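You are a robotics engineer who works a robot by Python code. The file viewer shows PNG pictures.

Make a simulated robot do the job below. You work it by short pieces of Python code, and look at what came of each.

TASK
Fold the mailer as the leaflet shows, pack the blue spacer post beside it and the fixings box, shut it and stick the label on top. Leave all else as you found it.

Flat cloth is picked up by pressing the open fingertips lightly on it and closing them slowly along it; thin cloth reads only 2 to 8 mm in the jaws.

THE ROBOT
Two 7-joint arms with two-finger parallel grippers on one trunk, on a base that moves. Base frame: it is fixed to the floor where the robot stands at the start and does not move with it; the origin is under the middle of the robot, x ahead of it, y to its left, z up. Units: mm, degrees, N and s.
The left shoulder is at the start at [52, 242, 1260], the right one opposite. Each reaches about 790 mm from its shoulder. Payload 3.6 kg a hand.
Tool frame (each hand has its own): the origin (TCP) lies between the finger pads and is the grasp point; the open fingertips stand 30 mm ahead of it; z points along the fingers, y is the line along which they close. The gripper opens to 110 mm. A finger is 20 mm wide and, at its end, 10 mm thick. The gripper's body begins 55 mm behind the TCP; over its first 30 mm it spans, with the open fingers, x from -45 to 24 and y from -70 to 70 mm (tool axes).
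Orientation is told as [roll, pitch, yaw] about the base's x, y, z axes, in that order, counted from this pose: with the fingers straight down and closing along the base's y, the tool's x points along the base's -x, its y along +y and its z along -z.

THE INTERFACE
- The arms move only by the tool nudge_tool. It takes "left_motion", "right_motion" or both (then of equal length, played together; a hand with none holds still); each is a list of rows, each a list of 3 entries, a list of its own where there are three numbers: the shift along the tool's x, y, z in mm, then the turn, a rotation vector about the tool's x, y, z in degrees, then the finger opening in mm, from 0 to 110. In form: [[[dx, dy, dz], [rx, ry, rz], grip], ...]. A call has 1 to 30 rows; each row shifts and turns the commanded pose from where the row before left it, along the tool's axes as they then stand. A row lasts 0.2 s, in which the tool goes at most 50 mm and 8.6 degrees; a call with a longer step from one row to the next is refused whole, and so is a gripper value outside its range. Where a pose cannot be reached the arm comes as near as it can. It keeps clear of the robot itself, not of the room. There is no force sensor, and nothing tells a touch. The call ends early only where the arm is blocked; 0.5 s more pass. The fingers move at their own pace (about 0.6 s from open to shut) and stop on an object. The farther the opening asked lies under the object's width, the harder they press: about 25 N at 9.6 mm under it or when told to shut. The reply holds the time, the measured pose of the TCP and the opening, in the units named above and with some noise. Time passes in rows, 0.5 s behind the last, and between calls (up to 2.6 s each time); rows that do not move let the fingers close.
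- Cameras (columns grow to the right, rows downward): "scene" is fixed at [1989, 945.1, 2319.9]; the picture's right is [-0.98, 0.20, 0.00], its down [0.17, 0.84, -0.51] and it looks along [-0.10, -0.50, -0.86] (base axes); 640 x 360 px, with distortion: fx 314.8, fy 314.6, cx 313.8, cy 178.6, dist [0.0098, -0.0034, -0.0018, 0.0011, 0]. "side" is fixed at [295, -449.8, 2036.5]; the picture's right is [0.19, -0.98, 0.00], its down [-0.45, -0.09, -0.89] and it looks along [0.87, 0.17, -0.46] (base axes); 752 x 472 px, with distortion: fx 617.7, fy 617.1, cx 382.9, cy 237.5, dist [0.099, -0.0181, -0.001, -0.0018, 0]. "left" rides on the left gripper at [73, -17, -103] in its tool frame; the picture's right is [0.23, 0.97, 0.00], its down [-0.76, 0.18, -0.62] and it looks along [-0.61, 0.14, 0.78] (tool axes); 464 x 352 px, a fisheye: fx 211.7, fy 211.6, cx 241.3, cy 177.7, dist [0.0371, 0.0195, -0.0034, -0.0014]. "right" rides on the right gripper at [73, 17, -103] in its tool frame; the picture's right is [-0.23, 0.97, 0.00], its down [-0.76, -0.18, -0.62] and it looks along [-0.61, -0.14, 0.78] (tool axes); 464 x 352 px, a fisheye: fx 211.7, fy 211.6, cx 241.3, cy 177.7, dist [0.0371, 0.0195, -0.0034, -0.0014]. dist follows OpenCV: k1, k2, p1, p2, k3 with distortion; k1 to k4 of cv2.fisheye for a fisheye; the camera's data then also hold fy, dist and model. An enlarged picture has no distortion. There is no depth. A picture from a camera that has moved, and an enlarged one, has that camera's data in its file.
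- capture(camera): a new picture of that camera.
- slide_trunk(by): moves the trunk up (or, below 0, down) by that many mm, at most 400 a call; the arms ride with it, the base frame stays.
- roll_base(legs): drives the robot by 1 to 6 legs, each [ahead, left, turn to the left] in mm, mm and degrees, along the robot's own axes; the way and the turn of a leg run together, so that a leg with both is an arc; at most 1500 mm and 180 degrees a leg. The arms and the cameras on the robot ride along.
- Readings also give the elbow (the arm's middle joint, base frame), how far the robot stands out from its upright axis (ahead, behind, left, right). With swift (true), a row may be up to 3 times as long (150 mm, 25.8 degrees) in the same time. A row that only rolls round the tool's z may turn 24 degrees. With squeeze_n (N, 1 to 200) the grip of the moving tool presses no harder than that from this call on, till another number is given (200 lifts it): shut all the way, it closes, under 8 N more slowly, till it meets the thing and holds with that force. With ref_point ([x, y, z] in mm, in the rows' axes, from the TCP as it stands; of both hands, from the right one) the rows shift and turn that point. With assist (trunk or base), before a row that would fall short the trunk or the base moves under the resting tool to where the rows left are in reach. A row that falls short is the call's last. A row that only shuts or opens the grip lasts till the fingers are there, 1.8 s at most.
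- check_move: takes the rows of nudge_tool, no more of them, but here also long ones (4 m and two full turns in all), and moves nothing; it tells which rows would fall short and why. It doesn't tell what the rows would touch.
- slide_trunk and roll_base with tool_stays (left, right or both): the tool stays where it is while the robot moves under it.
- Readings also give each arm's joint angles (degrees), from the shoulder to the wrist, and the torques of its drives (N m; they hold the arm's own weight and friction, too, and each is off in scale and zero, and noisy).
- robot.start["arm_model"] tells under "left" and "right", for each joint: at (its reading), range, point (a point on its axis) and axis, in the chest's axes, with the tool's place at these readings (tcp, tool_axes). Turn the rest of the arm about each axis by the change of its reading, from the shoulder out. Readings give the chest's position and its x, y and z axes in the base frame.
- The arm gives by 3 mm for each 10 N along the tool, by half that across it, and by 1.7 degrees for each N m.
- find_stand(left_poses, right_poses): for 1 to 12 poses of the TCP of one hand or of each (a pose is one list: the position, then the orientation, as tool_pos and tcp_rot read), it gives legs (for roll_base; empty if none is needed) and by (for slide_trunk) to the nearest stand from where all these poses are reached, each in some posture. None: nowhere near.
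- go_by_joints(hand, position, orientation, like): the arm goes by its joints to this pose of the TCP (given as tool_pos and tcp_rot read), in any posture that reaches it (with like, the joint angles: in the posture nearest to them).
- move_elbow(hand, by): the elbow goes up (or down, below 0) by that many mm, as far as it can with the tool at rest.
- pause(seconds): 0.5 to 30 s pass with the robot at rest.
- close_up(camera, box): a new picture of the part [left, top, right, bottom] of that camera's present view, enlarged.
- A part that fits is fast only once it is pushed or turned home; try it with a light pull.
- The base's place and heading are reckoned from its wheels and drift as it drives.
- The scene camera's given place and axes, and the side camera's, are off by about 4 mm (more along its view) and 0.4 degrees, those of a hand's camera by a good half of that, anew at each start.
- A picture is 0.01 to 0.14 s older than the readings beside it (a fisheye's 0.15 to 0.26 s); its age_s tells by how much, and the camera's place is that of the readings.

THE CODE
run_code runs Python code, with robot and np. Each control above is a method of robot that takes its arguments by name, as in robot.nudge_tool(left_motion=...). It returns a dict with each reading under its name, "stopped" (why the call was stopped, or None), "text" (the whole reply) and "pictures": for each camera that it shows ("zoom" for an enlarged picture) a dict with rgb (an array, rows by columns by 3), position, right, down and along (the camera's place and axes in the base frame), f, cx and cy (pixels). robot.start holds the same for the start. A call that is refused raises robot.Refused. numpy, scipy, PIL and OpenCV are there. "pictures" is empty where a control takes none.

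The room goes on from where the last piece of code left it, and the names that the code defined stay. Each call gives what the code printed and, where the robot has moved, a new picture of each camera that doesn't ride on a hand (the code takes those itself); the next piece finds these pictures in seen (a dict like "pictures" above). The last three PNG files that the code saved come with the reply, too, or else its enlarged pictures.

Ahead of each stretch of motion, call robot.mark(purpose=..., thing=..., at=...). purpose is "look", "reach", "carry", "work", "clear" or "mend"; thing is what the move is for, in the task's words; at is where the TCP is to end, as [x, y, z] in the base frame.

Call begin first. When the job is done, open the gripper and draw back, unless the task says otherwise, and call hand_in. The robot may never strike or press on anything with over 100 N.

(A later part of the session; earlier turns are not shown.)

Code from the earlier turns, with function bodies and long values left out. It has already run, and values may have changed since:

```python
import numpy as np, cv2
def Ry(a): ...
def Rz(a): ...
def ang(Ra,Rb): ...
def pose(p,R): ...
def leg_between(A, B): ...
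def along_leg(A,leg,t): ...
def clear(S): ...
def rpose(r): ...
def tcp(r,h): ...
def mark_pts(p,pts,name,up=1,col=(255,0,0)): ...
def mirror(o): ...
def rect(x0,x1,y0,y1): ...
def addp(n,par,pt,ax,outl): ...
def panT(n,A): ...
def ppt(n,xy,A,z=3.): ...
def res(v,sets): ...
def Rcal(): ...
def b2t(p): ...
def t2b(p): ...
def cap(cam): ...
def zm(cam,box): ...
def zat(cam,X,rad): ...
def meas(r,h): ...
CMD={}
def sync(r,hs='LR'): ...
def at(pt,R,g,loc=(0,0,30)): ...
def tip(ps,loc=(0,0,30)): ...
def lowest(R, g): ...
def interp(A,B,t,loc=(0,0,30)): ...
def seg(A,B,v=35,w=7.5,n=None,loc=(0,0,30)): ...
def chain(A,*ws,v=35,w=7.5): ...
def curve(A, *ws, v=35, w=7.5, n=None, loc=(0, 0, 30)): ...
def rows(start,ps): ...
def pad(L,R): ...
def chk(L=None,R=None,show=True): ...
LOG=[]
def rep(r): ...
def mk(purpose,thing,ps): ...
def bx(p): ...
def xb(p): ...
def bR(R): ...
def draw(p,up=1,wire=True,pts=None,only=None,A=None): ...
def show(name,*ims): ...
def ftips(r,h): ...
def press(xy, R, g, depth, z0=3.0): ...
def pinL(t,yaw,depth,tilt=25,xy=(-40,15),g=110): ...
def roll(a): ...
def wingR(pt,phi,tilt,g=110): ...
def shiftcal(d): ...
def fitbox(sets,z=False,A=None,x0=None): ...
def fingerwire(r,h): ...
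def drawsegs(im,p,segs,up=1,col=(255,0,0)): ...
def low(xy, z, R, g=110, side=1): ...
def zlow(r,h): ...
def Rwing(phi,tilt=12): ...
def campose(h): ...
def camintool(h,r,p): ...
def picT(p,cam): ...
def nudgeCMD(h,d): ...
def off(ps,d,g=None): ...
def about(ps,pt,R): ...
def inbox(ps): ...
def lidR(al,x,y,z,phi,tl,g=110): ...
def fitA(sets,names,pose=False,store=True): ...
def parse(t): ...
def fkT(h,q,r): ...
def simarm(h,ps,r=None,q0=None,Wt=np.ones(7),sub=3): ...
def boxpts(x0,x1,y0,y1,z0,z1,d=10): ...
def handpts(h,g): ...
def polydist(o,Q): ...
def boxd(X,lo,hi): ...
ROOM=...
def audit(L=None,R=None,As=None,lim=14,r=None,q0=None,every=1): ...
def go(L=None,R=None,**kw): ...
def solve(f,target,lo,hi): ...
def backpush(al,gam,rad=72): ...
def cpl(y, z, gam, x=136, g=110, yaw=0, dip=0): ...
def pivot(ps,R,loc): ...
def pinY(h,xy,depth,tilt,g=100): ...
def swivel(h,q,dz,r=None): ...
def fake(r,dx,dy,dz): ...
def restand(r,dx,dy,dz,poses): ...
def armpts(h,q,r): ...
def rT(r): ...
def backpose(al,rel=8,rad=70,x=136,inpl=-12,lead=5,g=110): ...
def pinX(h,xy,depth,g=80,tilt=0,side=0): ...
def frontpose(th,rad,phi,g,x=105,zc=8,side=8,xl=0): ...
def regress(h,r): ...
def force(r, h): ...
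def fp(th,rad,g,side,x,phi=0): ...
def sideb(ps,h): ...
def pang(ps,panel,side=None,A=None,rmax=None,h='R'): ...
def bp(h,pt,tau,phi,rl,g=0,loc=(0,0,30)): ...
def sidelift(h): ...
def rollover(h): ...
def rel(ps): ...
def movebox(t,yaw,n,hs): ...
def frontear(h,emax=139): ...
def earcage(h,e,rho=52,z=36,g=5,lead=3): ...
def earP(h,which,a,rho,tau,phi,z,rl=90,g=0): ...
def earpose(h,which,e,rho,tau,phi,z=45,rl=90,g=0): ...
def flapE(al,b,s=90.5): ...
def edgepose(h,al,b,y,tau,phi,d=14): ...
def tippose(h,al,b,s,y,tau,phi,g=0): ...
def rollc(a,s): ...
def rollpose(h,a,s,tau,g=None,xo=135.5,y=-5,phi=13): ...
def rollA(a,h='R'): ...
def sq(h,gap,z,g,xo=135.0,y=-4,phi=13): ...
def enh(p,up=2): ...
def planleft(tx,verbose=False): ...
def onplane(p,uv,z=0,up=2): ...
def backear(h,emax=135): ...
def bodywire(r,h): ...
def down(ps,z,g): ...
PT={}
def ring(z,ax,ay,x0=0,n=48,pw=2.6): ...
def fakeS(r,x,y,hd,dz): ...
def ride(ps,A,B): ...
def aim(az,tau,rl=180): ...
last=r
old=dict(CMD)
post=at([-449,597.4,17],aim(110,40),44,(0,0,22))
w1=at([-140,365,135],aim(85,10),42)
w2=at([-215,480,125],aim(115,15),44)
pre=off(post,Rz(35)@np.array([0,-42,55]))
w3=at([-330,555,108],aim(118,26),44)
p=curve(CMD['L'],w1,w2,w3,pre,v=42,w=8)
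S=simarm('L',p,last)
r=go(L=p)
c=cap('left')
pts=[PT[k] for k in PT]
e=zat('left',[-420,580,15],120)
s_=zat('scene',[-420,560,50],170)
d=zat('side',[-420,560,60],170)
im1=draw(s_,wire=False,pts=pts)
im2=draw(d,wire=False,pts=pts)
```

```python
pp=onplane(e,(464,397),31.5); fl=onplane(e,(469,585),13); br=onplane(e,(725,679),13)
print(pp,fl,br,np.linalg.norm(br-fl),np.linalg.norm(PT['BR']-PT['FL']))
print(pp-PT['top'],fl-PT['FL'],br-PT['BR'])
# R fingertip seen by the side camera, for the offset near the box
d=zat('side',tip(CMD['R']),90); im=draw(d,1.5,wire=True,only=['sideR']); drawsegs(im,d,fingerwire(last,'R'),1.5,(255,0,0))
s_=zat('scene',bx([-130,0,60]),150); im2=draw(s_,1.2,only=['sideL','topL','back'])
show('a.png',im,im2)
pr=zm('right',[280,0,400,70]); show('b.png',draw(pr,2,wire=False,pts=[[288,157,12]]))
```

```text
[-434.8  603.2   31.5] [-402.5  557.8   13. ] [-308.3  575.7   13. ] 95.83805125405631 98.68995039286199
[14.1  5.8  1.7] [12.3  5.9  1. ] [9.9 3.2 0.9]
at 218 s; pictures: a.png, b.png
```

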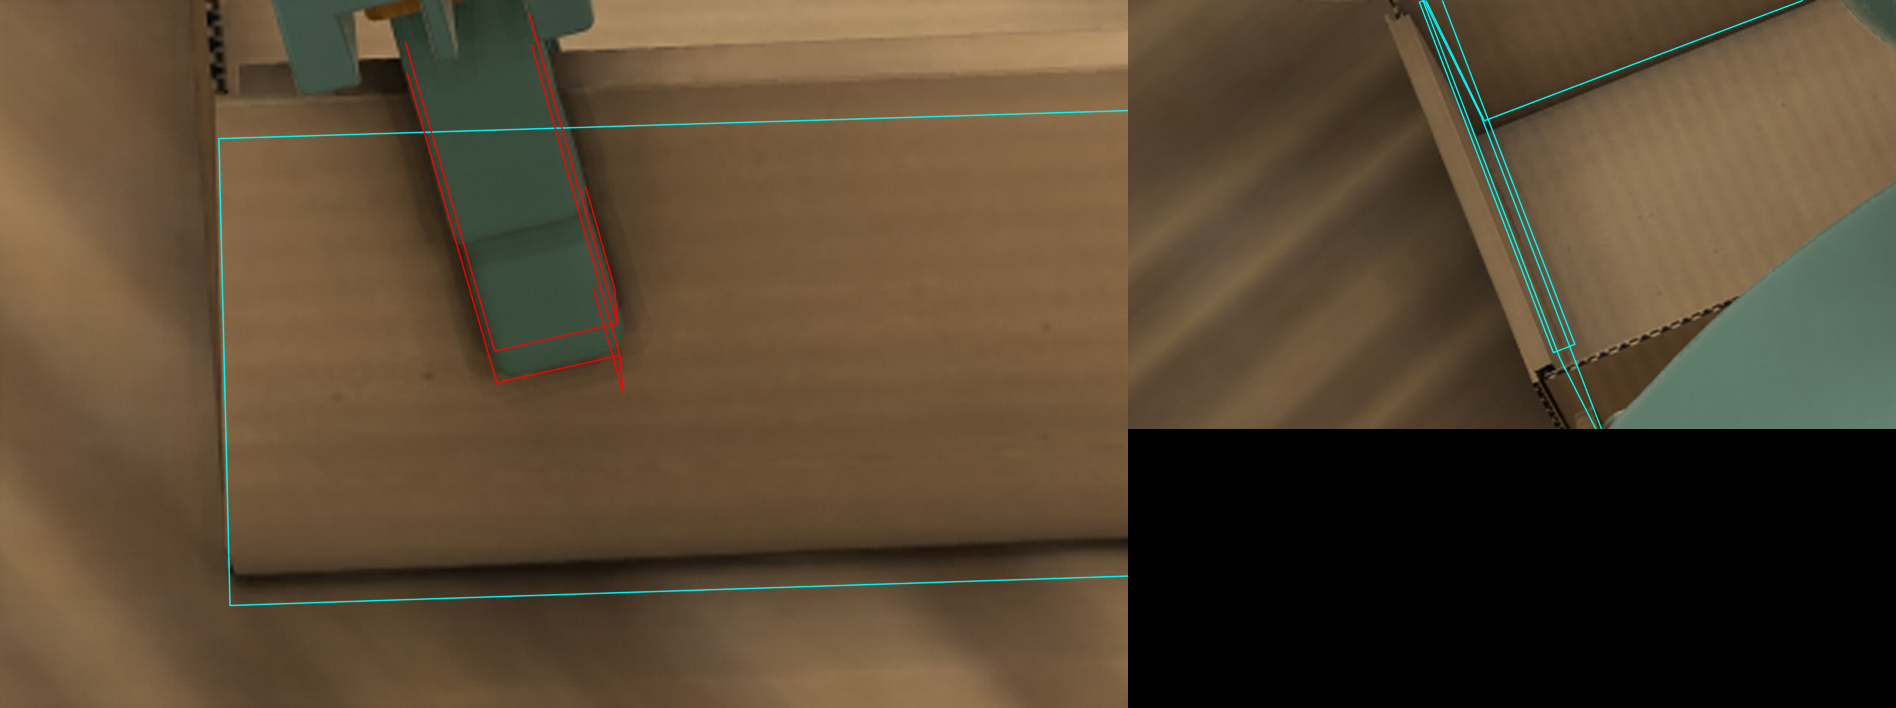

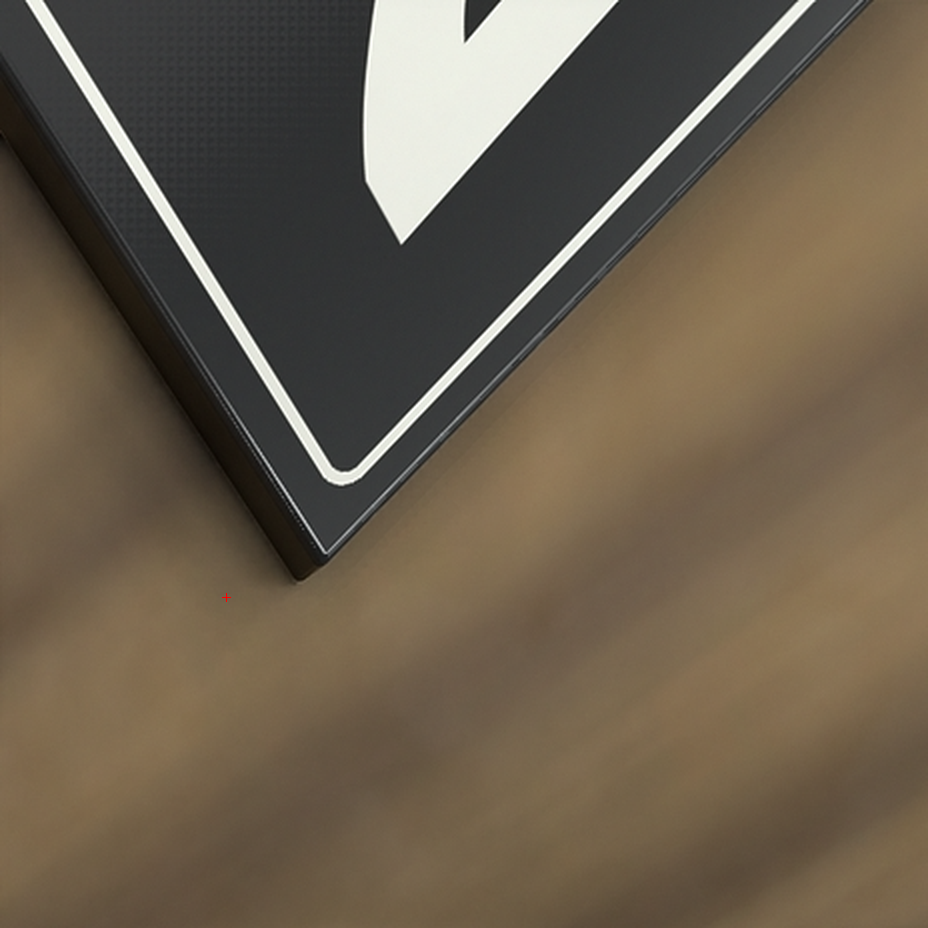

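```python
ROOM['wall']=([-900,-2000,-770],[-542,2000,2000]); ROOM['wallB']=([-900,652,-770],[2000,900,2000])
POST=np.array([-434.8,603.4,0]); FIXC=np.array([-355.,567.1,0])
post=at(POST+[0,0,18],aim(110,40),40,(0,0,21))
mid=off(post,Rz(20)@np.array([0,-14,22]),44)
p=curve(CMD['L'],mid,post,v=17)
audit(L=p)
mk('reach','blue spacer post',post)
r=go(L=p)
c=cap('left'); im=draw(c,2,wire=False,pts=[POST+[0,0,31.5],POST+[0,0,18]]); drawsegs(im,c,fingerwire(r,'L'),2)
d=zat('side',[-445,590,30],80); show('a.png',im,draw(d,wire=False))
```

```text
5 rows; near: L fing-table 5@4, L fing-wallB 26@4, R fing-earFR 0@0, R fing-sideR 0@0, R fing-topR 0@0, R fing-inR 0@0
  L q end [83, 63, -112, 48, -117, 31, 50] margin [77, 73, 33, 46, 29, 121, 114] min|j6| 31 maxdq 6 err 0.0 0.0 elb [-392.  224.  323.]
L tip [-438.3  607.3   10.4] err [-1.4 -1.4 -0.7] rot [-0.2  0.1  0.3] w 39.8 elb [-395.  226.  321.] q [83, 63, -111, 48, -118, 32, 50]
R tip [186.9 131.1  45.7] err [-0.6  0.7 -1.4] rot [0.  0.1 0. ] w 9.0 elb [414. -18. 368.] q [99, 20, -113, 118, -140, 87, 79]
at 219 s; pictures: scene, side, a.png
```

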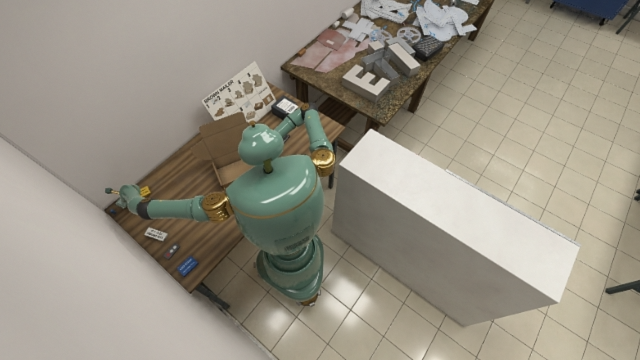

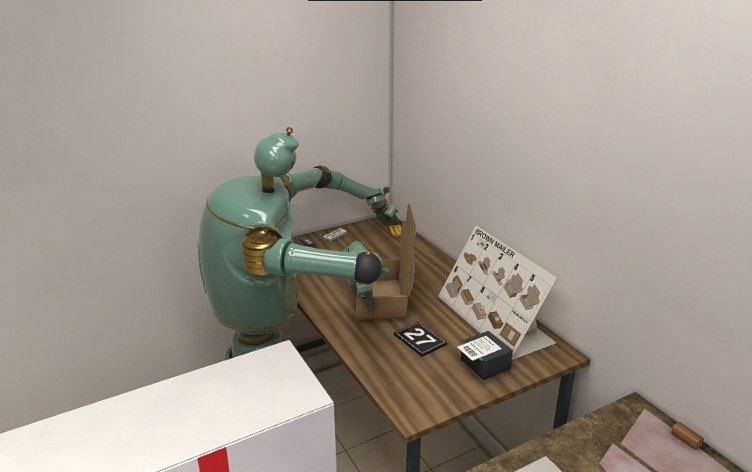

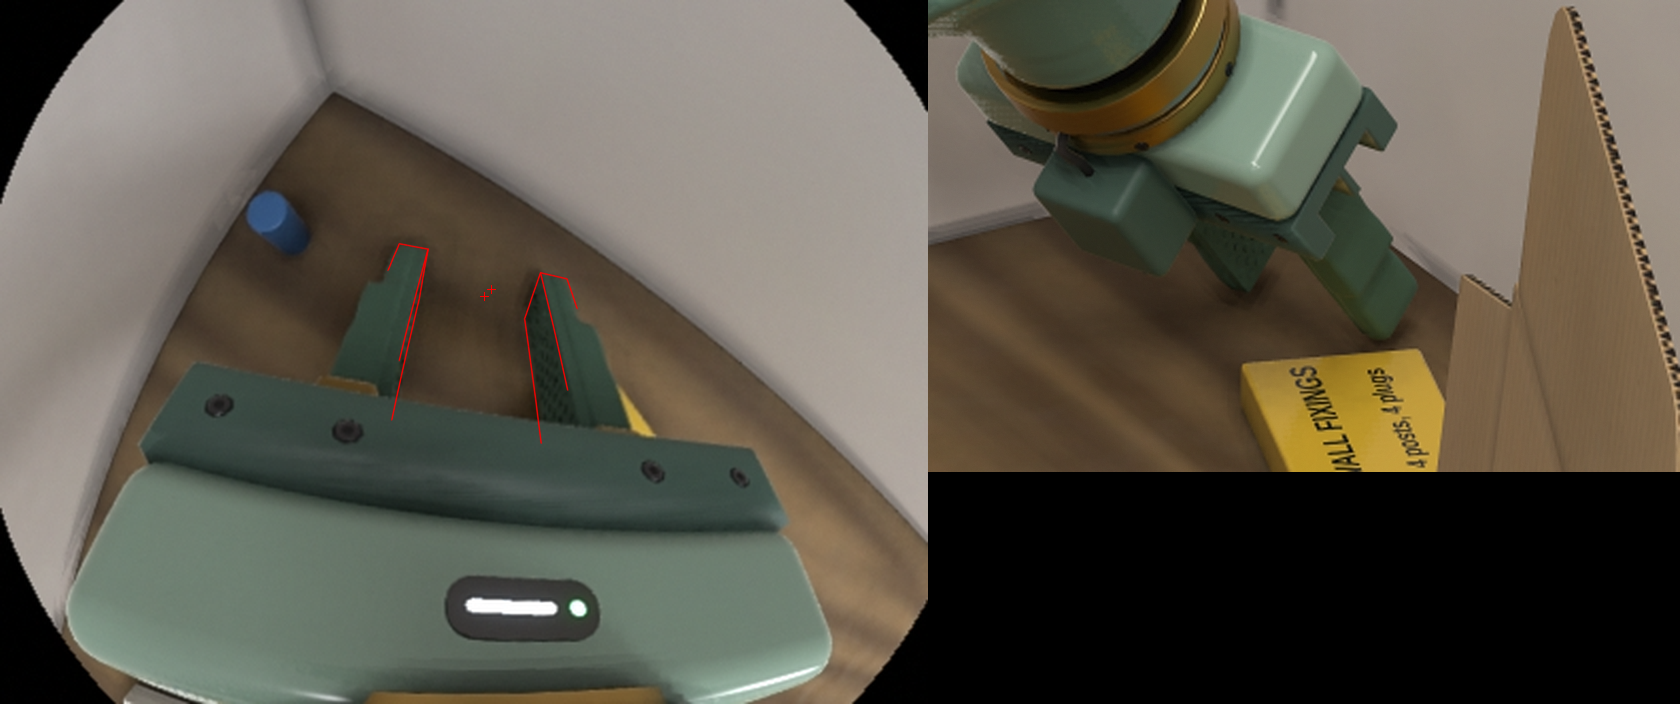

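```python
e=zm('left',[90,40,250,170]); s_=zat('scene',[-490,575,20],110); d=zat('side',[-500,570,30],110)
show('a.png',draw(e,2,wire=False)); show('b.png',draw(s_,1.5,wire=False),draw(d,wire=False))
print(onplane(c,(268,210),31.5),onplane(c,(292,238),0),onplane(c,(333,93),0))
print(LOG[-1][:600])
```

```text
[-508.4  589.5   31.5] [-509.4  588.6    0. ] [-533.6  650.2    0. ]
time_s: 219.1
left_tool_pos: [2824.0, -61.8, 813.3]
left_tcp_rot: [-0.2, 39.8, 149.8]
left_width: 39.8
left_joint angles: [82.9, 62.8, -111.1, 48.0, -117.8, 32.2, 49.9]
left_joint torques: [12.5, 4.89, 3.49, -2.28, -0.28, -0.24, 0.02]
left_elbow: [2563.7, 194.8, 1101.0]
right_tool_pos: [2054.0, -96.4, 854.8]
right_tcp_rot: [0.3, 12.9, 103.2]
right_width: 9.0
right_joint angles: [99.3, 20.0, -113.0, 118.2, -140.4, 86.7, 79.4]
right_joint torques: [13.67, -0.48, 6.74, 0.57, -0.29, 0.01, 0.01]
right_elbow: [1785.2, -133.1, 1147.7]
left joints allow a turn about the tool's z of: [230.0, -130.0]
tr
at 219 s; pictures: a.png, b.png
```

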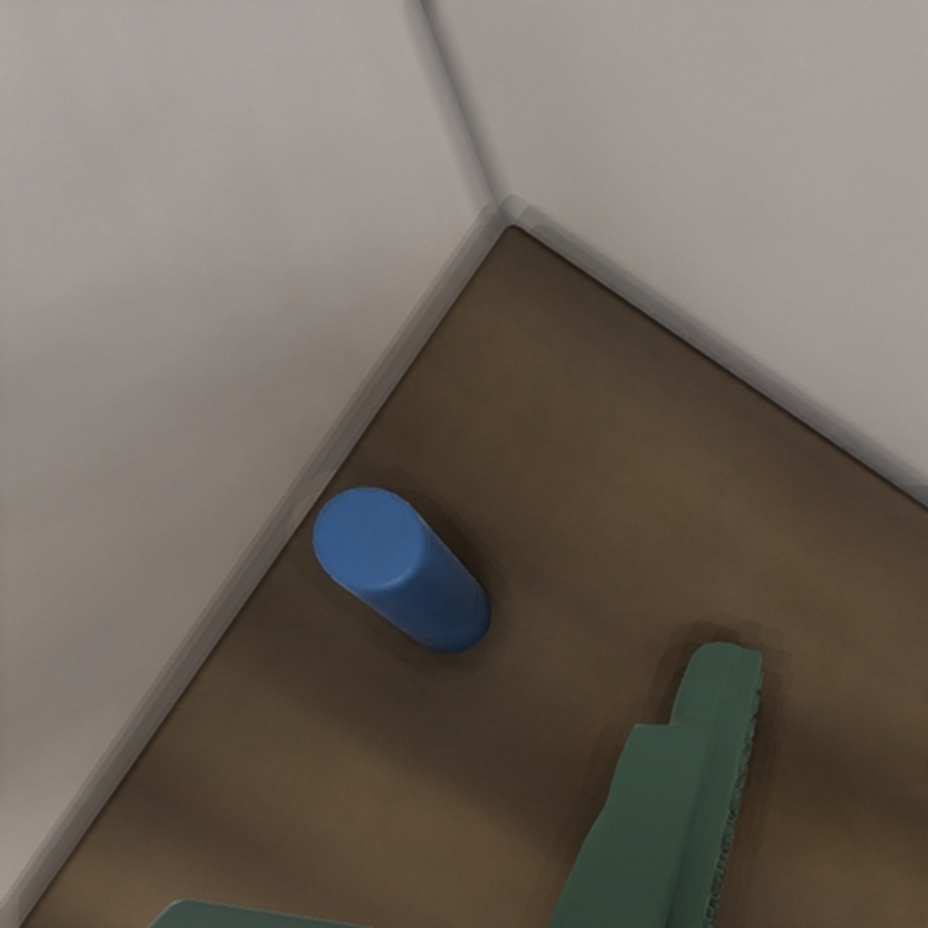

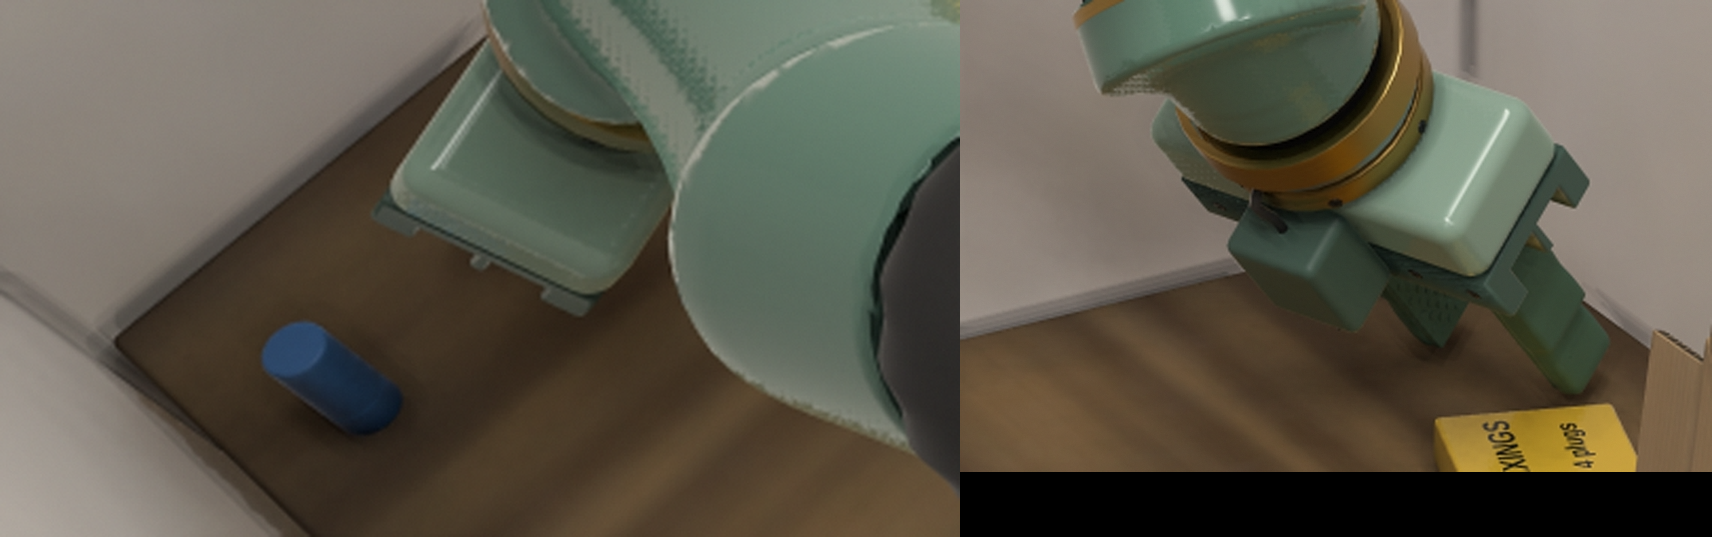

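```python
for uv in[(510,228),(320,497),(170,712),(25,925),(900,497)]: print(onplane(e,uv,0).round(1))
P1_=onplane(e,(369,538),31.5); P2_=onplane(e,(453,612),0); print(P1_,P2_)
print('scene',onplane(s_,(295,350),31,1.5).round(1),onplane(s_,(372,408),0,1.5).round(1),onplane(s_,(117,342),0,1.5).round(1),onplane(s_,(300,525),0,1.5).round(1))
POST=np.array([(P1_[0]+P2_[0])/2,(P1_[1]+P2_[1])/2,0])
ROOM['wall']=([-900,-2000,-770],[-538,2000,2000])
for az,tau in[(140,50),(145,52),(148,55)]:
    post=at(POST+[0,0,20],aim(az,tau),28,(0,0,24))
    pre=off(post,Rz(az-90)@np.array([0,-32,14]),30)
    w0=at([-440,590,38],aim(122,44),34)
    p=curve(CMD['L'],w0,pre,v=18,w=7)+seg(pre,post,v=12)
    print(az,tau); audit(L=p,lim=10)
```

```text
[-533.7  650.     0. ]
[-535.   594.3    0. ]
[-535.8  552.3    0. ]
[-536.1  512.9    0. ]
[-455.4  648.1    0. ]
[-508.6  589.    31.5] [-508.2  589.3    0. ]
scene [-526.8  581.    31. ] [-526.7  580.4    0. ] [-552.8  640.9    0. ] [-553.8  568.3    0. ]
140 50
8 rows; near: L fing-table 8@7, L fing-wall 6@7, L fing-wallB 34@0, L body-wall 22@7, L cam-wall 26@7, R fing-earFR 0@0, R fing-sideR 0@0, R fing-topR 0@0, R fing-inR 0@0
  L q end [79, 57, -113, 39, -141, 49, 84] margin [81, 80, 31, 37, 12, 104, 82] min|j6| 40 maxdq 9 err 0.0 0.0 elb [-368.  234.  303.]
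145 52
9 rows; near: L fing-table 8@8, L fing-wall 7@8, L fing-wallB 34@0, L body-wall 31@8, L cam-wall 34@8, R fing-earFR 0@0, R fing-sideR 0@0, R fing-topR 0@0, R fing-inR 0@0
  L q end [78, 53, -112, 33, -142, 53, 86] margin [81, 76, 31, 31, 11, 100, 80] min|j6| 39 maxdq 9 err 0.0 0.0 elb [-348.  240.  292.]
148 55
9 rows; near: L fing-table 8@8, L fing-wall 8@8, L body-wallB 34@8, R fing-earFR 0@0, R fing-sideR 0@0, R fing-topR 0@0, R fing-inR 0@0
  L q end [76, 49, -112, 28, -144, 55, 88] margin [81, 72, 30, 26, 9, 97, 77] min|j6| 40 maxdq 9 err 0.0 0.0 elb [-331.  243.  280.]
at 219 s; pictures: none, as the robot has not moved
```

```python
az,tau=143,51
post=at(POST+[0,0,20],aim(az,tau),28,(0,0,24))
pre=off(post,Rz(az-90)@np.array([0,-30,12]),30)
w0=at([-442,588,36],aim(123,44),34)
p=curve(CMD['L'],w0,pre,v=18,w=7)
mk('mend','blue spacer post',post)
r=go(L=p)
c=cap('left'); im=draw(c,2,wire=False,pts=[POST+[0,0,31.5],POST+[0,0,0]]); drawsegs(im,c,fingerwire(r,'L'),2)
e=zat('left',POST+[0,0,20],60); s_=zat('scene',[-510,570,20],90)
show('a.png',im,draw(e,2,wire=False,pts=[POST+[0,0,31.5],POST+[0,0,0]])); show('b.png',draw(s_,1.5,wire=False))
```

```text
L tip [-490.   573.    27.5] err [-1.7 -0.8 -0.7] rot [-0.1  0.   0.2] w 29.6 elb [-382.  230.  325.] q [86, 61, -118, 53, -150, 61, 92]
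R tip [187.  131.   45.6] err [-0.5  0.7 -1.5] rot [0.  0.1 0. ] w 9.0 elb [414. -18. 368.] q [99, 20, -113, 118, -140, 87, 80]
at 221 s; pictures: scene, side, a.png, b.png
```

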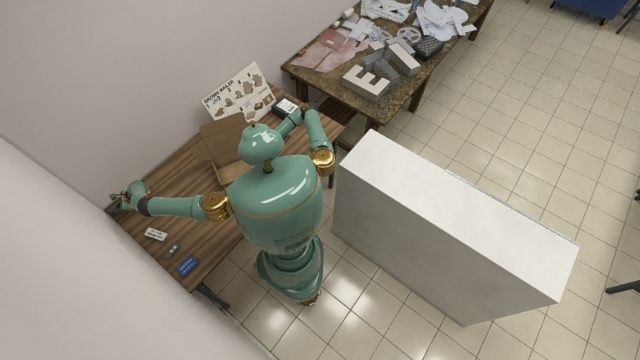

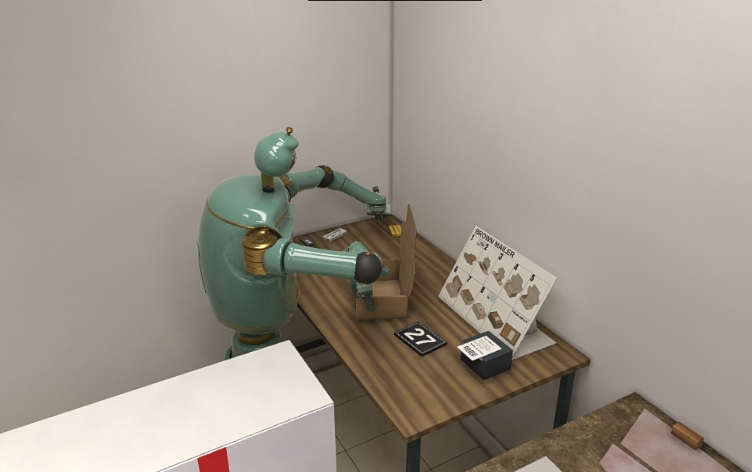

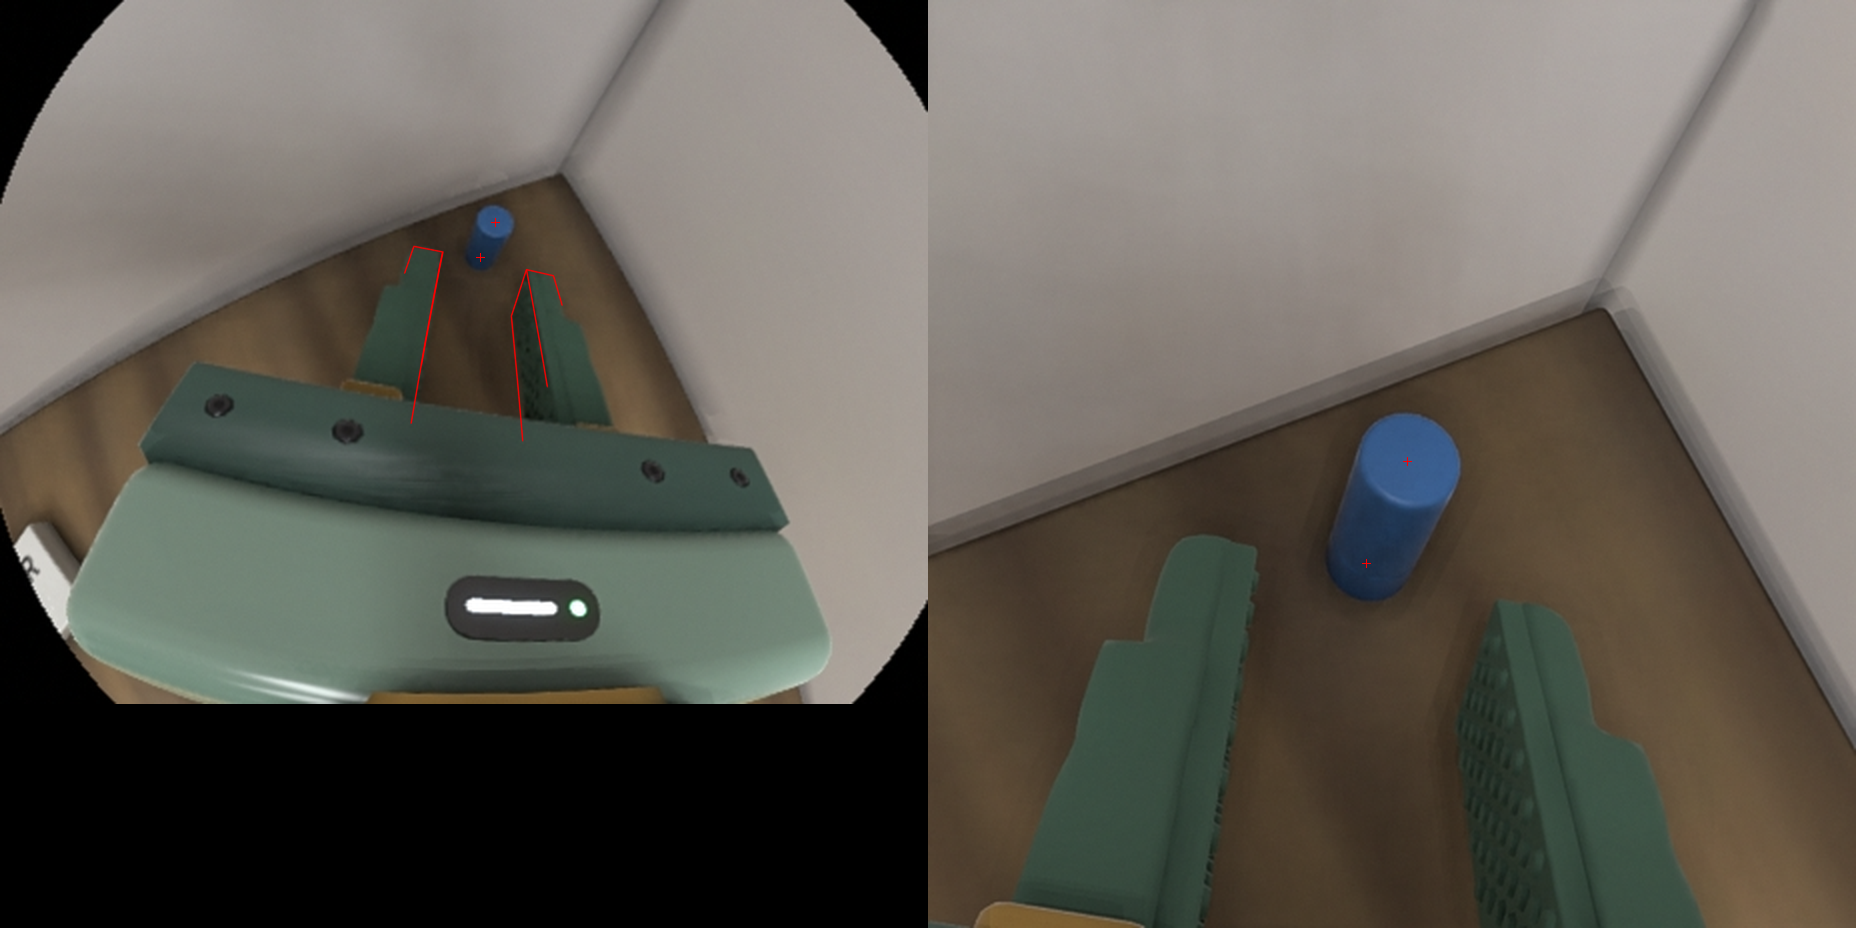

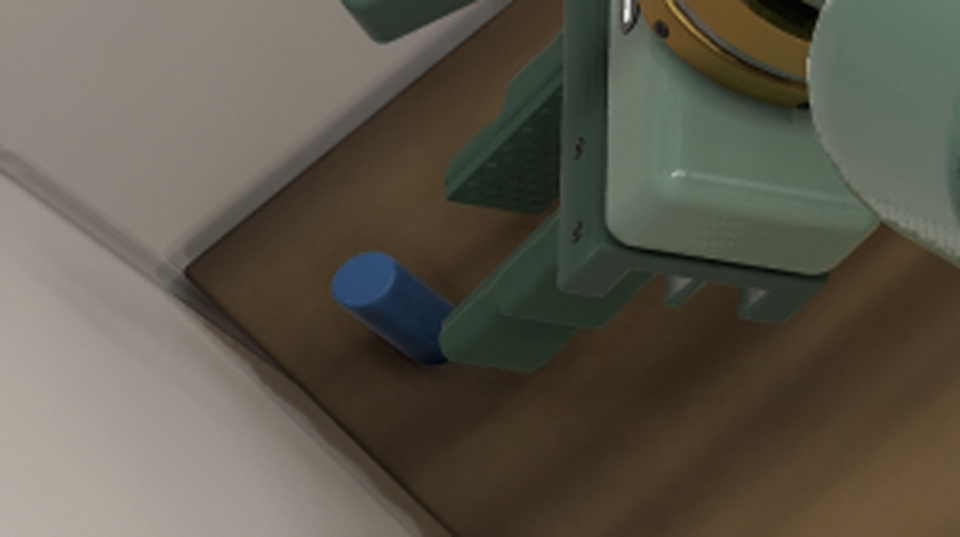

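```python
post=off(post,[1.2,1.2,0])
p=seg(CMD['L'],post,n=3)+[post,off(post,[0,0,0],0)]
mk('reach','blue spacer post',post)
r=go(L=p)
c=cap('left'); im=draw(c,2,wire=False,pts=[POST+[0,0,31.5],POST+[0,0,0]])
s_=zat('scene',[-510,570,20],90)
show('a.png',im,draw(s_,1.4,wire=False)); print(force(r,'L'))
```

```text
L tip [-511.   593.1   14.7] err [-0.   0.1 -1.5] rot [-0.2  0.   0.2] w 12.5 elb [-355.  240.  296.] q [79, 54, -114, 35, -140, 52, 85]
R tip [186.9 131.1  45.6] err [-0.6  0.7 -1.5] rot [0.  0.1 0. ] w 9.0 elb [414. -18. 368.] q [99, 20, -113, 118, -140, 87, 80]
[ 0.4 -1.8  0.6]
at 222 s; pictures: scene, side, a.png
```

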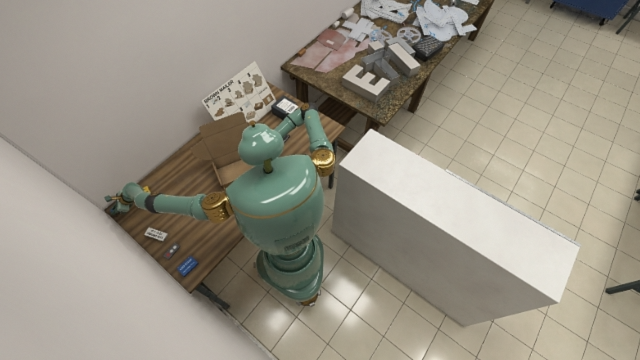

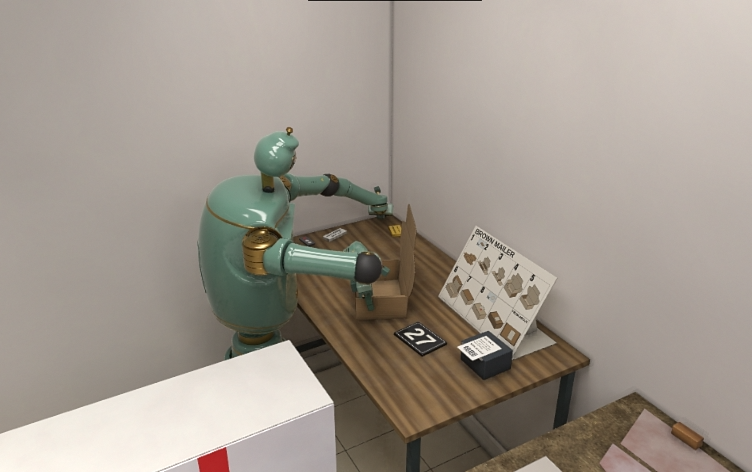

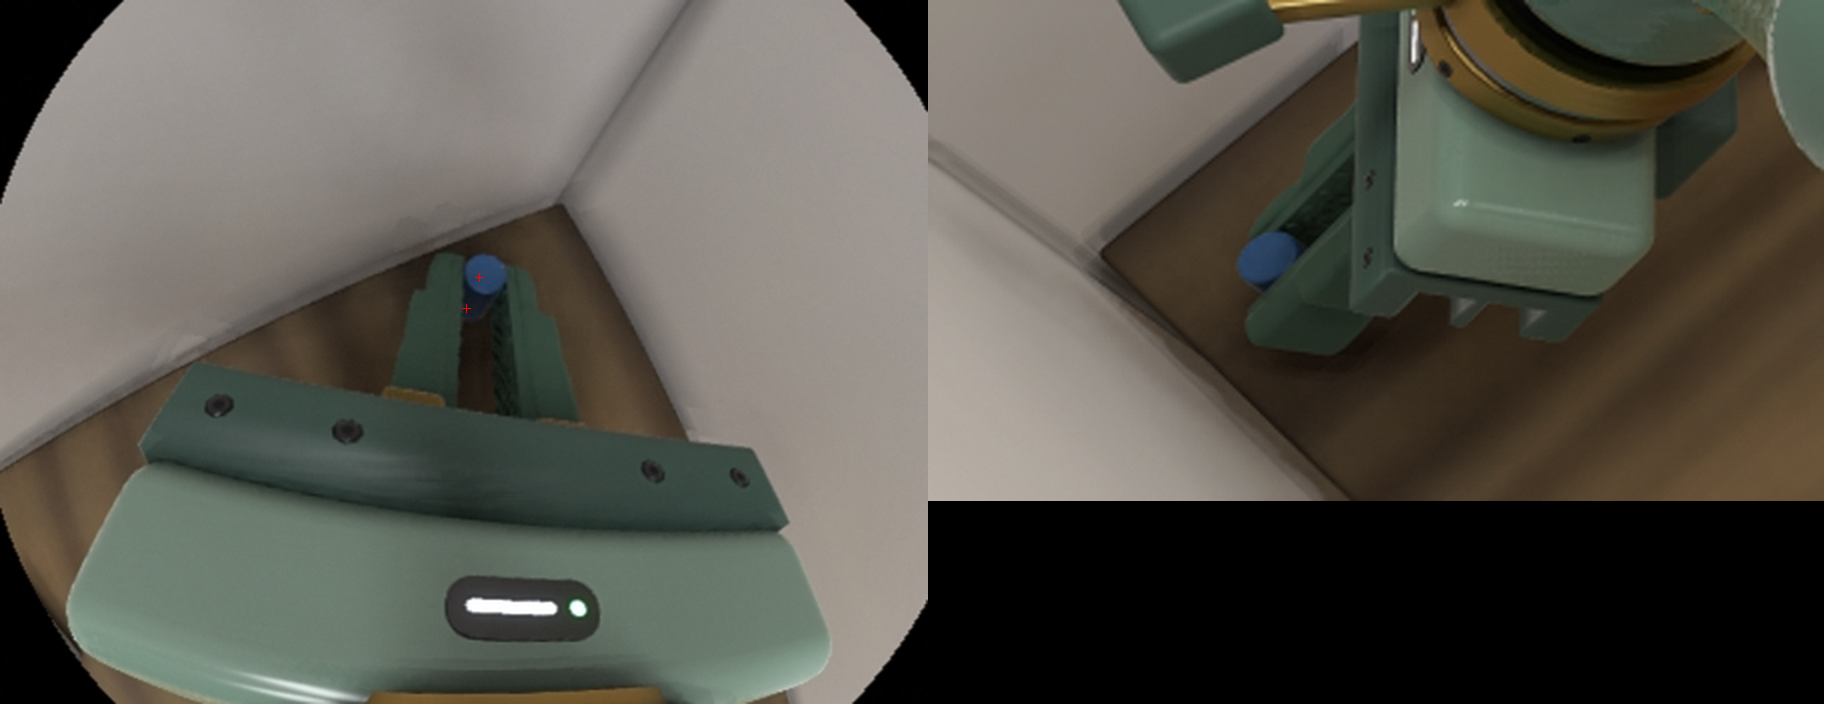

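```python
PLOC=(0,0,24)
def Tb(x,y,z,azb,tau,g,loc=(0,0,30)): return inbox(at([x,y,z],aim(azb,tau),g,loc))
c0=off(CMD['L'],Rz(53)@np.array([0,-16,22]))
c1=at([-385,580,95],aim(132,40),0,PLOC); c2=at([-235,520,130],aim(110,28),0,PLOC); c3=at([-135,375,150],aim(76,24),0,PLOC)
c4=Tb(-90,20,150,64,30,0,PLOC); c5=Tb(20,42,100,50,38,0,PLOC); c6=Tb(38,52,45,48,40,0,PLOC); c7=Tb(38,52,23.5,48,40,0,PLOC)
p=curve(CMD['L'],c0,c1,c2,c3,c4,c5,c6,v=42,w=8)+seg(c6,c7,n=2)
audit(L=p); S=simarm('L',p,last); print([s[1].round().tolist() for s in S[::2]]); print([s[0].round().tolist() for s in S[::3]])
print(np.round([ang(a[1],b[1]) for a,b in zip([CMD['L']]+p,p)],1),np.round([np.linalg.norm(a[0]-b[0]) for a,b in zip([CMD['L']]+p,p)]))
```

```text
24 rows; near: L fing-table 12@23, L fing-base 9@23, R fing-earFR 0@0, R fing-sideR 0@0, R fing-topR 0@0, R fing-inR 0@0, LR body-body 4@21
  L q end [78, 35, -102, 111, -164, 55, 42] margin [54, 56, 30, 11, 0, 82, 86] min|j6| 51 maxdq 10 err 0.2 0.1 elb [-253.  258.  275.]
[[-385.0, 230.0, 332.0], [-395.0, 228.0, 363.0], [-393.0, 230.0, 379.0], [-395.0, 228.0, 392.0], [-407.0, 220.0, 400.0], [-426.0, 205.0, 403.0], [-423.0, 207.0, 405.0], [-398.0, 225.0, 408.0], [-356.0, 248.0, 411.0], [-296.0, 270.0, 396.0], [-250.0, 276.0, 354.0], [-238.0, 271.0, 315.0]]
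[[88.0, 61.0, -117.0, 52.0, -147.0, 60.0, 86.0], [101.0, 63.0, -116.0, 68.0, -142.0, 71.0, 70.0], [108.0, 64.0, -116.0, 85.0, -138.0, 78.0, 61.0], [114.0, 69.0, -116.0, 108.0, -138.0, 81.0, 53.0], [116.0, 70.0, -116.0, 127.0, -139.0, 80.0, 47.0], [113.0, 60.0, -114.0, 133.0, -141.0, 73.0, 46.0], [106.0, 44.0, -112.0, 128.0, -147.0, 65.0, 48.0], [90.0, 33.0, -112.0, 113.0, -162.0, 52.0, 52.0]]
[1.6 5.1 5.1 5.3 6.  6.  6.  6.2 7.6 7.6 7.6 7.6 7.6 7.6 7.6 7.6 7.6 6.2 5.2 5.2 3.7 1.9 0.  0. ] [38. 39. 42. 39. 39. 41. 40. 36. 37. 41. 42. 38. 34. 34. 34. 34. 34. 35. 43. 42. 34. 43. 11. 11.]
at 222 s; pictures: none, as the robot has not moved
```

```python
for (x,y,azb,tau) in[(22,40,25,39),(20,15,5,39),(25,50,35,38)]:
    d=Rz(azb)@np.array([1.,0,0])
    c3=at([-140,385,150],aim(66,24),0,PLOC)
    c4=Tb(-100,25,150,(azb+92)/2-12,30,0,PLOC); c5=Tb(x-18*d[0],y-18*d[1],100,azb+3,tau-2,0,PLOC); c6=Tb(x,y,45,azb,tau,0,PLOC); c7=Tb(x,y,23.5,azb,tau,0,PLOC)
    p=curve(CMD['L'],c0,c1,c2,c3,c4,c5,c6,v=42,w=8)+seg(c6,c7,n=2)
    print(x,y,azb,tau); audit(L=p,lim=20); S=simarm('L',p,last); print(min(s[1][0] for s in S))
```

```text
22 40 25 39
26 rows; near: L fing-table 13@25, L fing-base 10@25, L body-back 8@25, L body-lid 4@25, L arm-wall 34@12, R fing-earFR 0@0, R fing-sideR 0@0, R fing-topR 0@0, R fing-inR 0@0
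  L q end [89, 38, -113, 107, -128, 31, 11] margin [54, 61, 30, 16, 17, 85, 86] min|j6| 30 maxdq 7 err 0.0 0.0 elb [-267.  269.  321.]
-438.0273695678397
20 15 5 39
28 rows; near: L fing-table 13@27, L fing-base 10@27, L body-back 9@27, L body-lid 9@27, L arm-wall 34@12, L arm-lid 20@27, L arm-wingL 9@27, R fing-earFR 0@0, R fing-sideR 0@0, R fing-topR 0@0, R fing-inR 0@0
  L q end [89, 39, -111, 102, -93, 33, -41] margin [54, 62, 30, 18, 17, 85, 86] min|j6| 33 maxdq 9 err 0.0 0.0 elb [-272.  268.  319.]
-437.8362431315251
25 50 35 38
25 rows; near: L fing-table 13@24, L fing-base 10@24, L body-back 9@24, L body-lid 4@24, L cam-lid 14@24, L arm-wall 34@12, R fing-earFR 0@0, R fing-sideR 0@0, R fing-topR 0@0, R fing-inR 0@0, LR body-body 26@21
  L q end [88, 36, -112, 108, -144, 38, 30] margin [54, 59, 30, 14, 17, 85, 86] min|j6| 38 maxdq 8 err 0.0 0.0 elb [-257.  270.  317.]
-438.12557229448845
at 222 s; pictures: none, as the robot has not moved
```

```python
x,y,azb,tau=36,28,26,39
d=Rz(azb)@np.array([1.,0,0])
c3=at([-140,385,150],aim(66,24),0,PLOC)
c4=Tb(-100,20,150,(azb+92)/2-12,30,0,PLOC); c5=Tb(x-18*d[0],y-18*d[1],100,azb+3,tau-2,0,PLOC); c6=Tb(x,y,45,azb,tau,0,PLOC); c7=Tb(x,y,23.5,azb,tau,0,PLOC)
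p=curve(CMD['L'],c0,c1,c2,c3,c4,c5,c6,v=42,w=8)
audit(L=p+seg(c6,c7,n=2),lim=20)
mk('carry','blue spacer post',c7)
r=go(L=p)
print(force(r,'L'),force(r,'R'))
c=cap('left'); b=cap('right'); d_=zat('side',bx([0,0,60]),200)
show('a.png',draw(c,2,only=['base','back','inR']),draw(b,2,only=['base','inL'])); show('b.png',draw(d_,1.5,wire=False))
```

```text
26 rows; near: L fing-table 13@25, L fing-base 10@25, L body-front 12@25, L body-back 19@25, L body-lid 17@25, L arm-wall 34@12, R fing-earFR 0@0, R fing-sideR 0@0, R fing-topR 0@0, R fing-inR 0@0, LR body-body 25@22
  L q end [88, 37, -113, 109, -137, 34, 19] margin [54, 60, 30, 15, 17, 85, 86] min|j6| 33 maxdq 7 err 0.0 0.0 elb [-260.  269.  317.]
L tip [135.  228.3  38.6] err [-1.1 -0.9 -1.7] rot [ 0.   0.2 -0. ] w 12.5 elb [-261.  272.  332.] q [92, 38, -113, 112, -135, 35, 19]
R tip [187.  130.9  45.7] err [-0.5  0.5 -1.4] rot [0.  0.1 0. ] w 9.0 elb [414. -18. 368.] q [99, 20, -113, 118, -140, 87, 80]
[-1.8  0.5 -0.6] [-0.1  0.2  1.2]
at 228 s; pictures: scene, side, a.png, b.png
```

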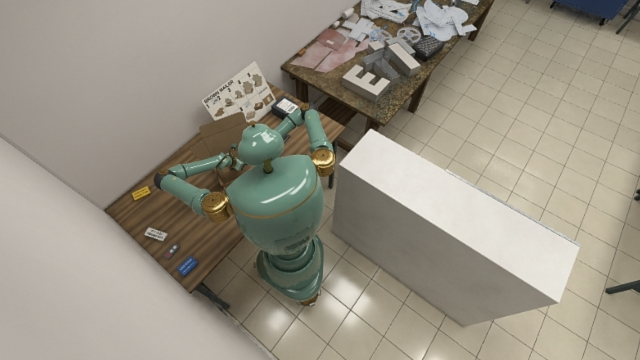

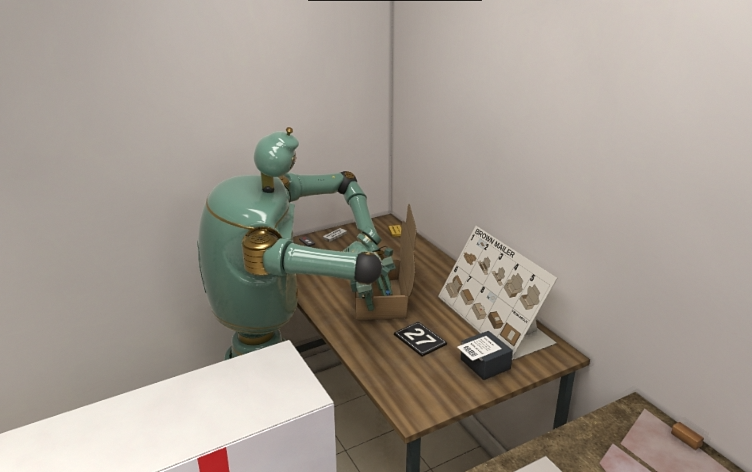

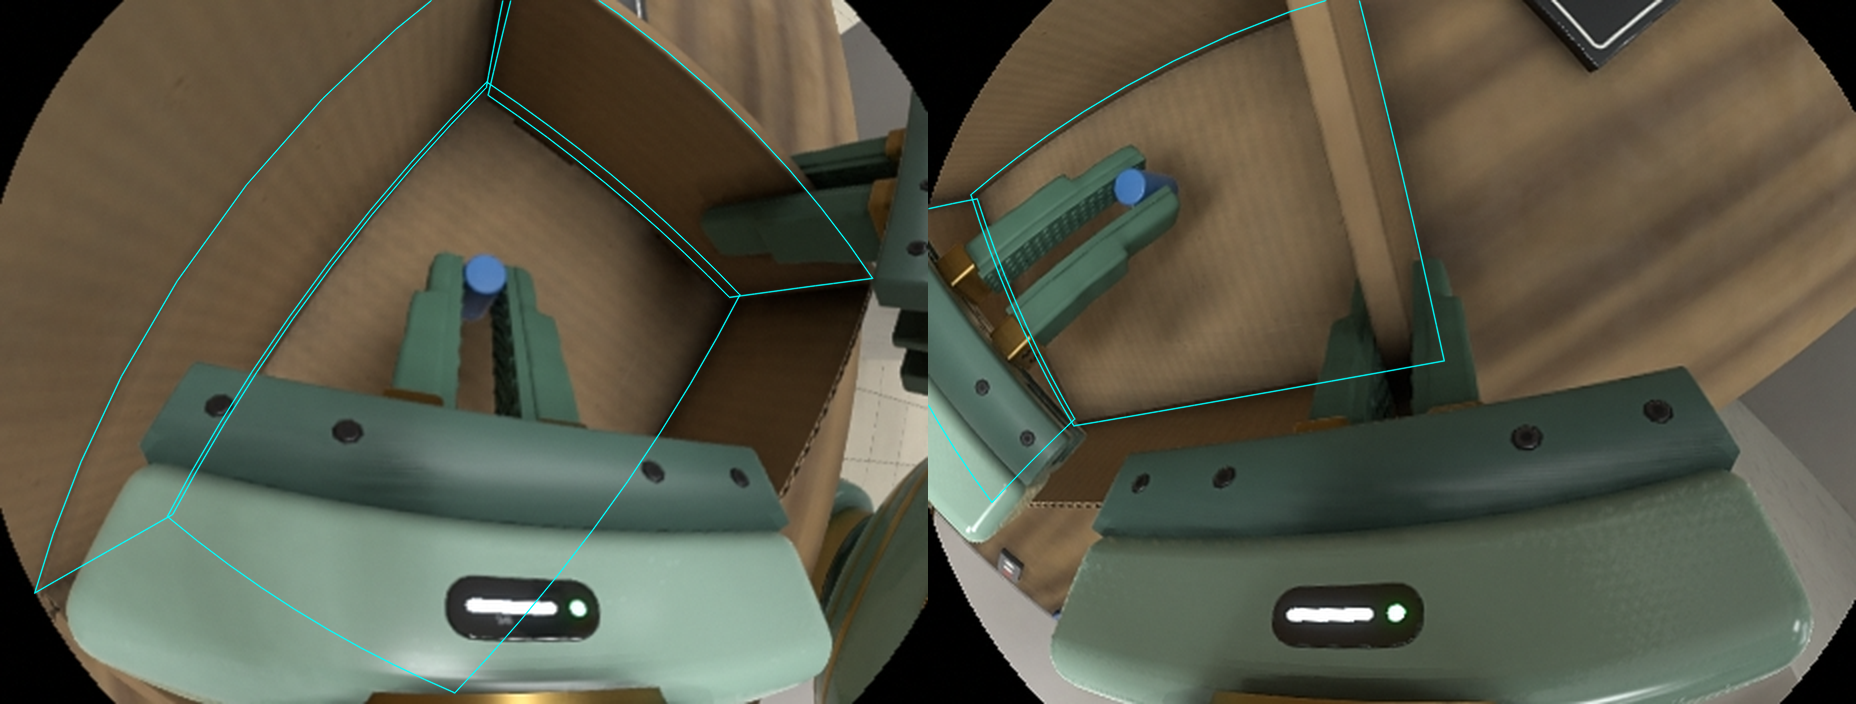

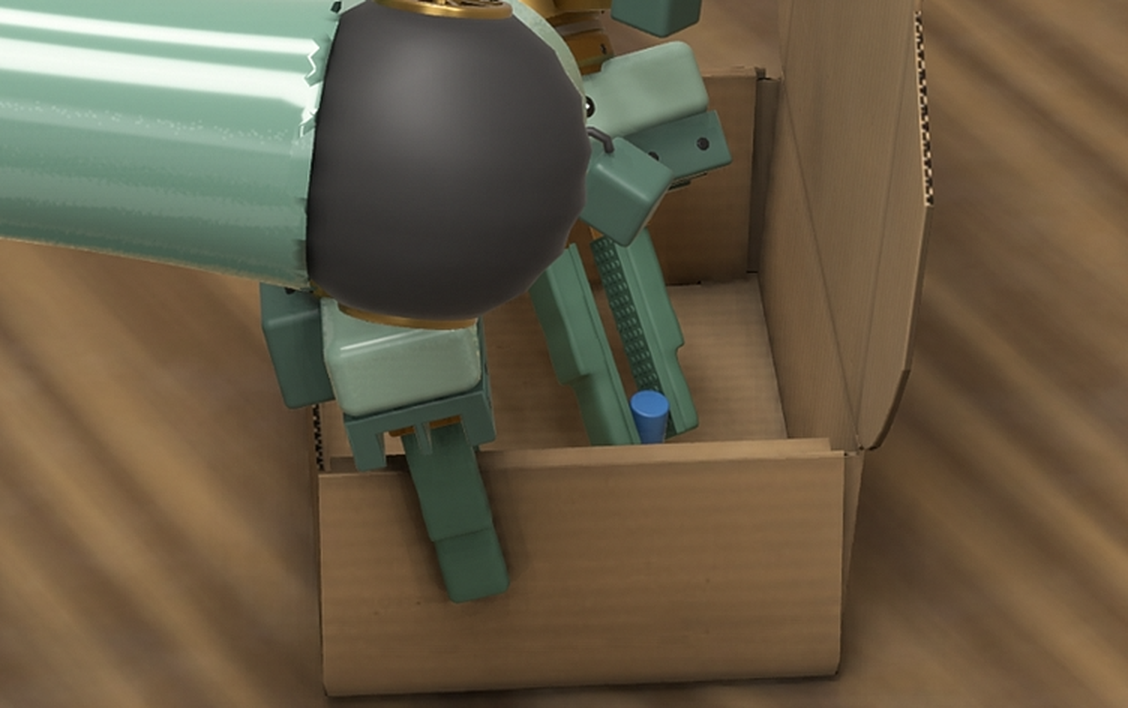

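```python
c7=Tb(x,y,23.5,azb,44,0,PLOC)
mk('carry','blue spacer post',c7)
r=go(L=seg(CMD['L'],c7,n=3)+[c7,off(c7,[0,0,0],17),off(c7,[0,0,0],36)])
print(force(r,'L'))
b=cap('right'); c=cap('left')
fix=at(FIXC+[0,0,6],aim(71.3,24),102)
prefix=off(fix,Rz(-18.7)@np.array([0,-14,48]),106)
u0=Tb(x-16*d[0],y-16*d[1],62,azb,41,38,PLOC); u1=Tb(x-50*d[0],y-40*d[1],122,azb+8,34,44,PLOC); u2=Tb(-150,15,150,72,24,56,PLOC); u3=at([-160,390,135],aim(66,20),76); u4=at([-280,505,95],aim(71,22),98)
p=curve(CMD['L'],u0,u1,u2,u3,u4,prefix,v=42,w=8)
audit(L=p+seg(prefix,fix,n=2),lim=20); S=simarm('L',p,last); print(min(s[1][0] for s in S))
show('a.png',draw(c,2,wire=False),draw(b,2,wire=False))
```

```text
L tip [136.3 229.5  17.6] err [-0.1  0.2 -1.5] rot [0.1 0.3 0.3] w 35.9 elb [-274.  264.  302.] q [85, 39, -111, 110, -143, 29, 23]
R tip [187.1 131.   45.6] err [-0.4  0.6 -1.5] rot [0.  0.1 0. ] w 9.0 elb [414. -18. 368.] q [99, 20, -113, 118, -140, 87, 80]
[-0.4  0.1 -0.6]
20 rows; near: L fing-table 2@19, L cam-wallB 34@19, L arm-wall 20@12, R fing-earFR 0@0, R fing-sideR 0@0, R fing-topR 0@0, R fing-inR 0@0
  L q end [88, 64, -113, 50, -76, 44, -26] margin [52, 65, 28, 12, 29, 88, 135] min|j6| 32 maxdq 11 err 0.0 0.0 elb [-396.  224.  336.]
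-452.17838200630587
at 230 s; pictures: scene, side, a.png
```

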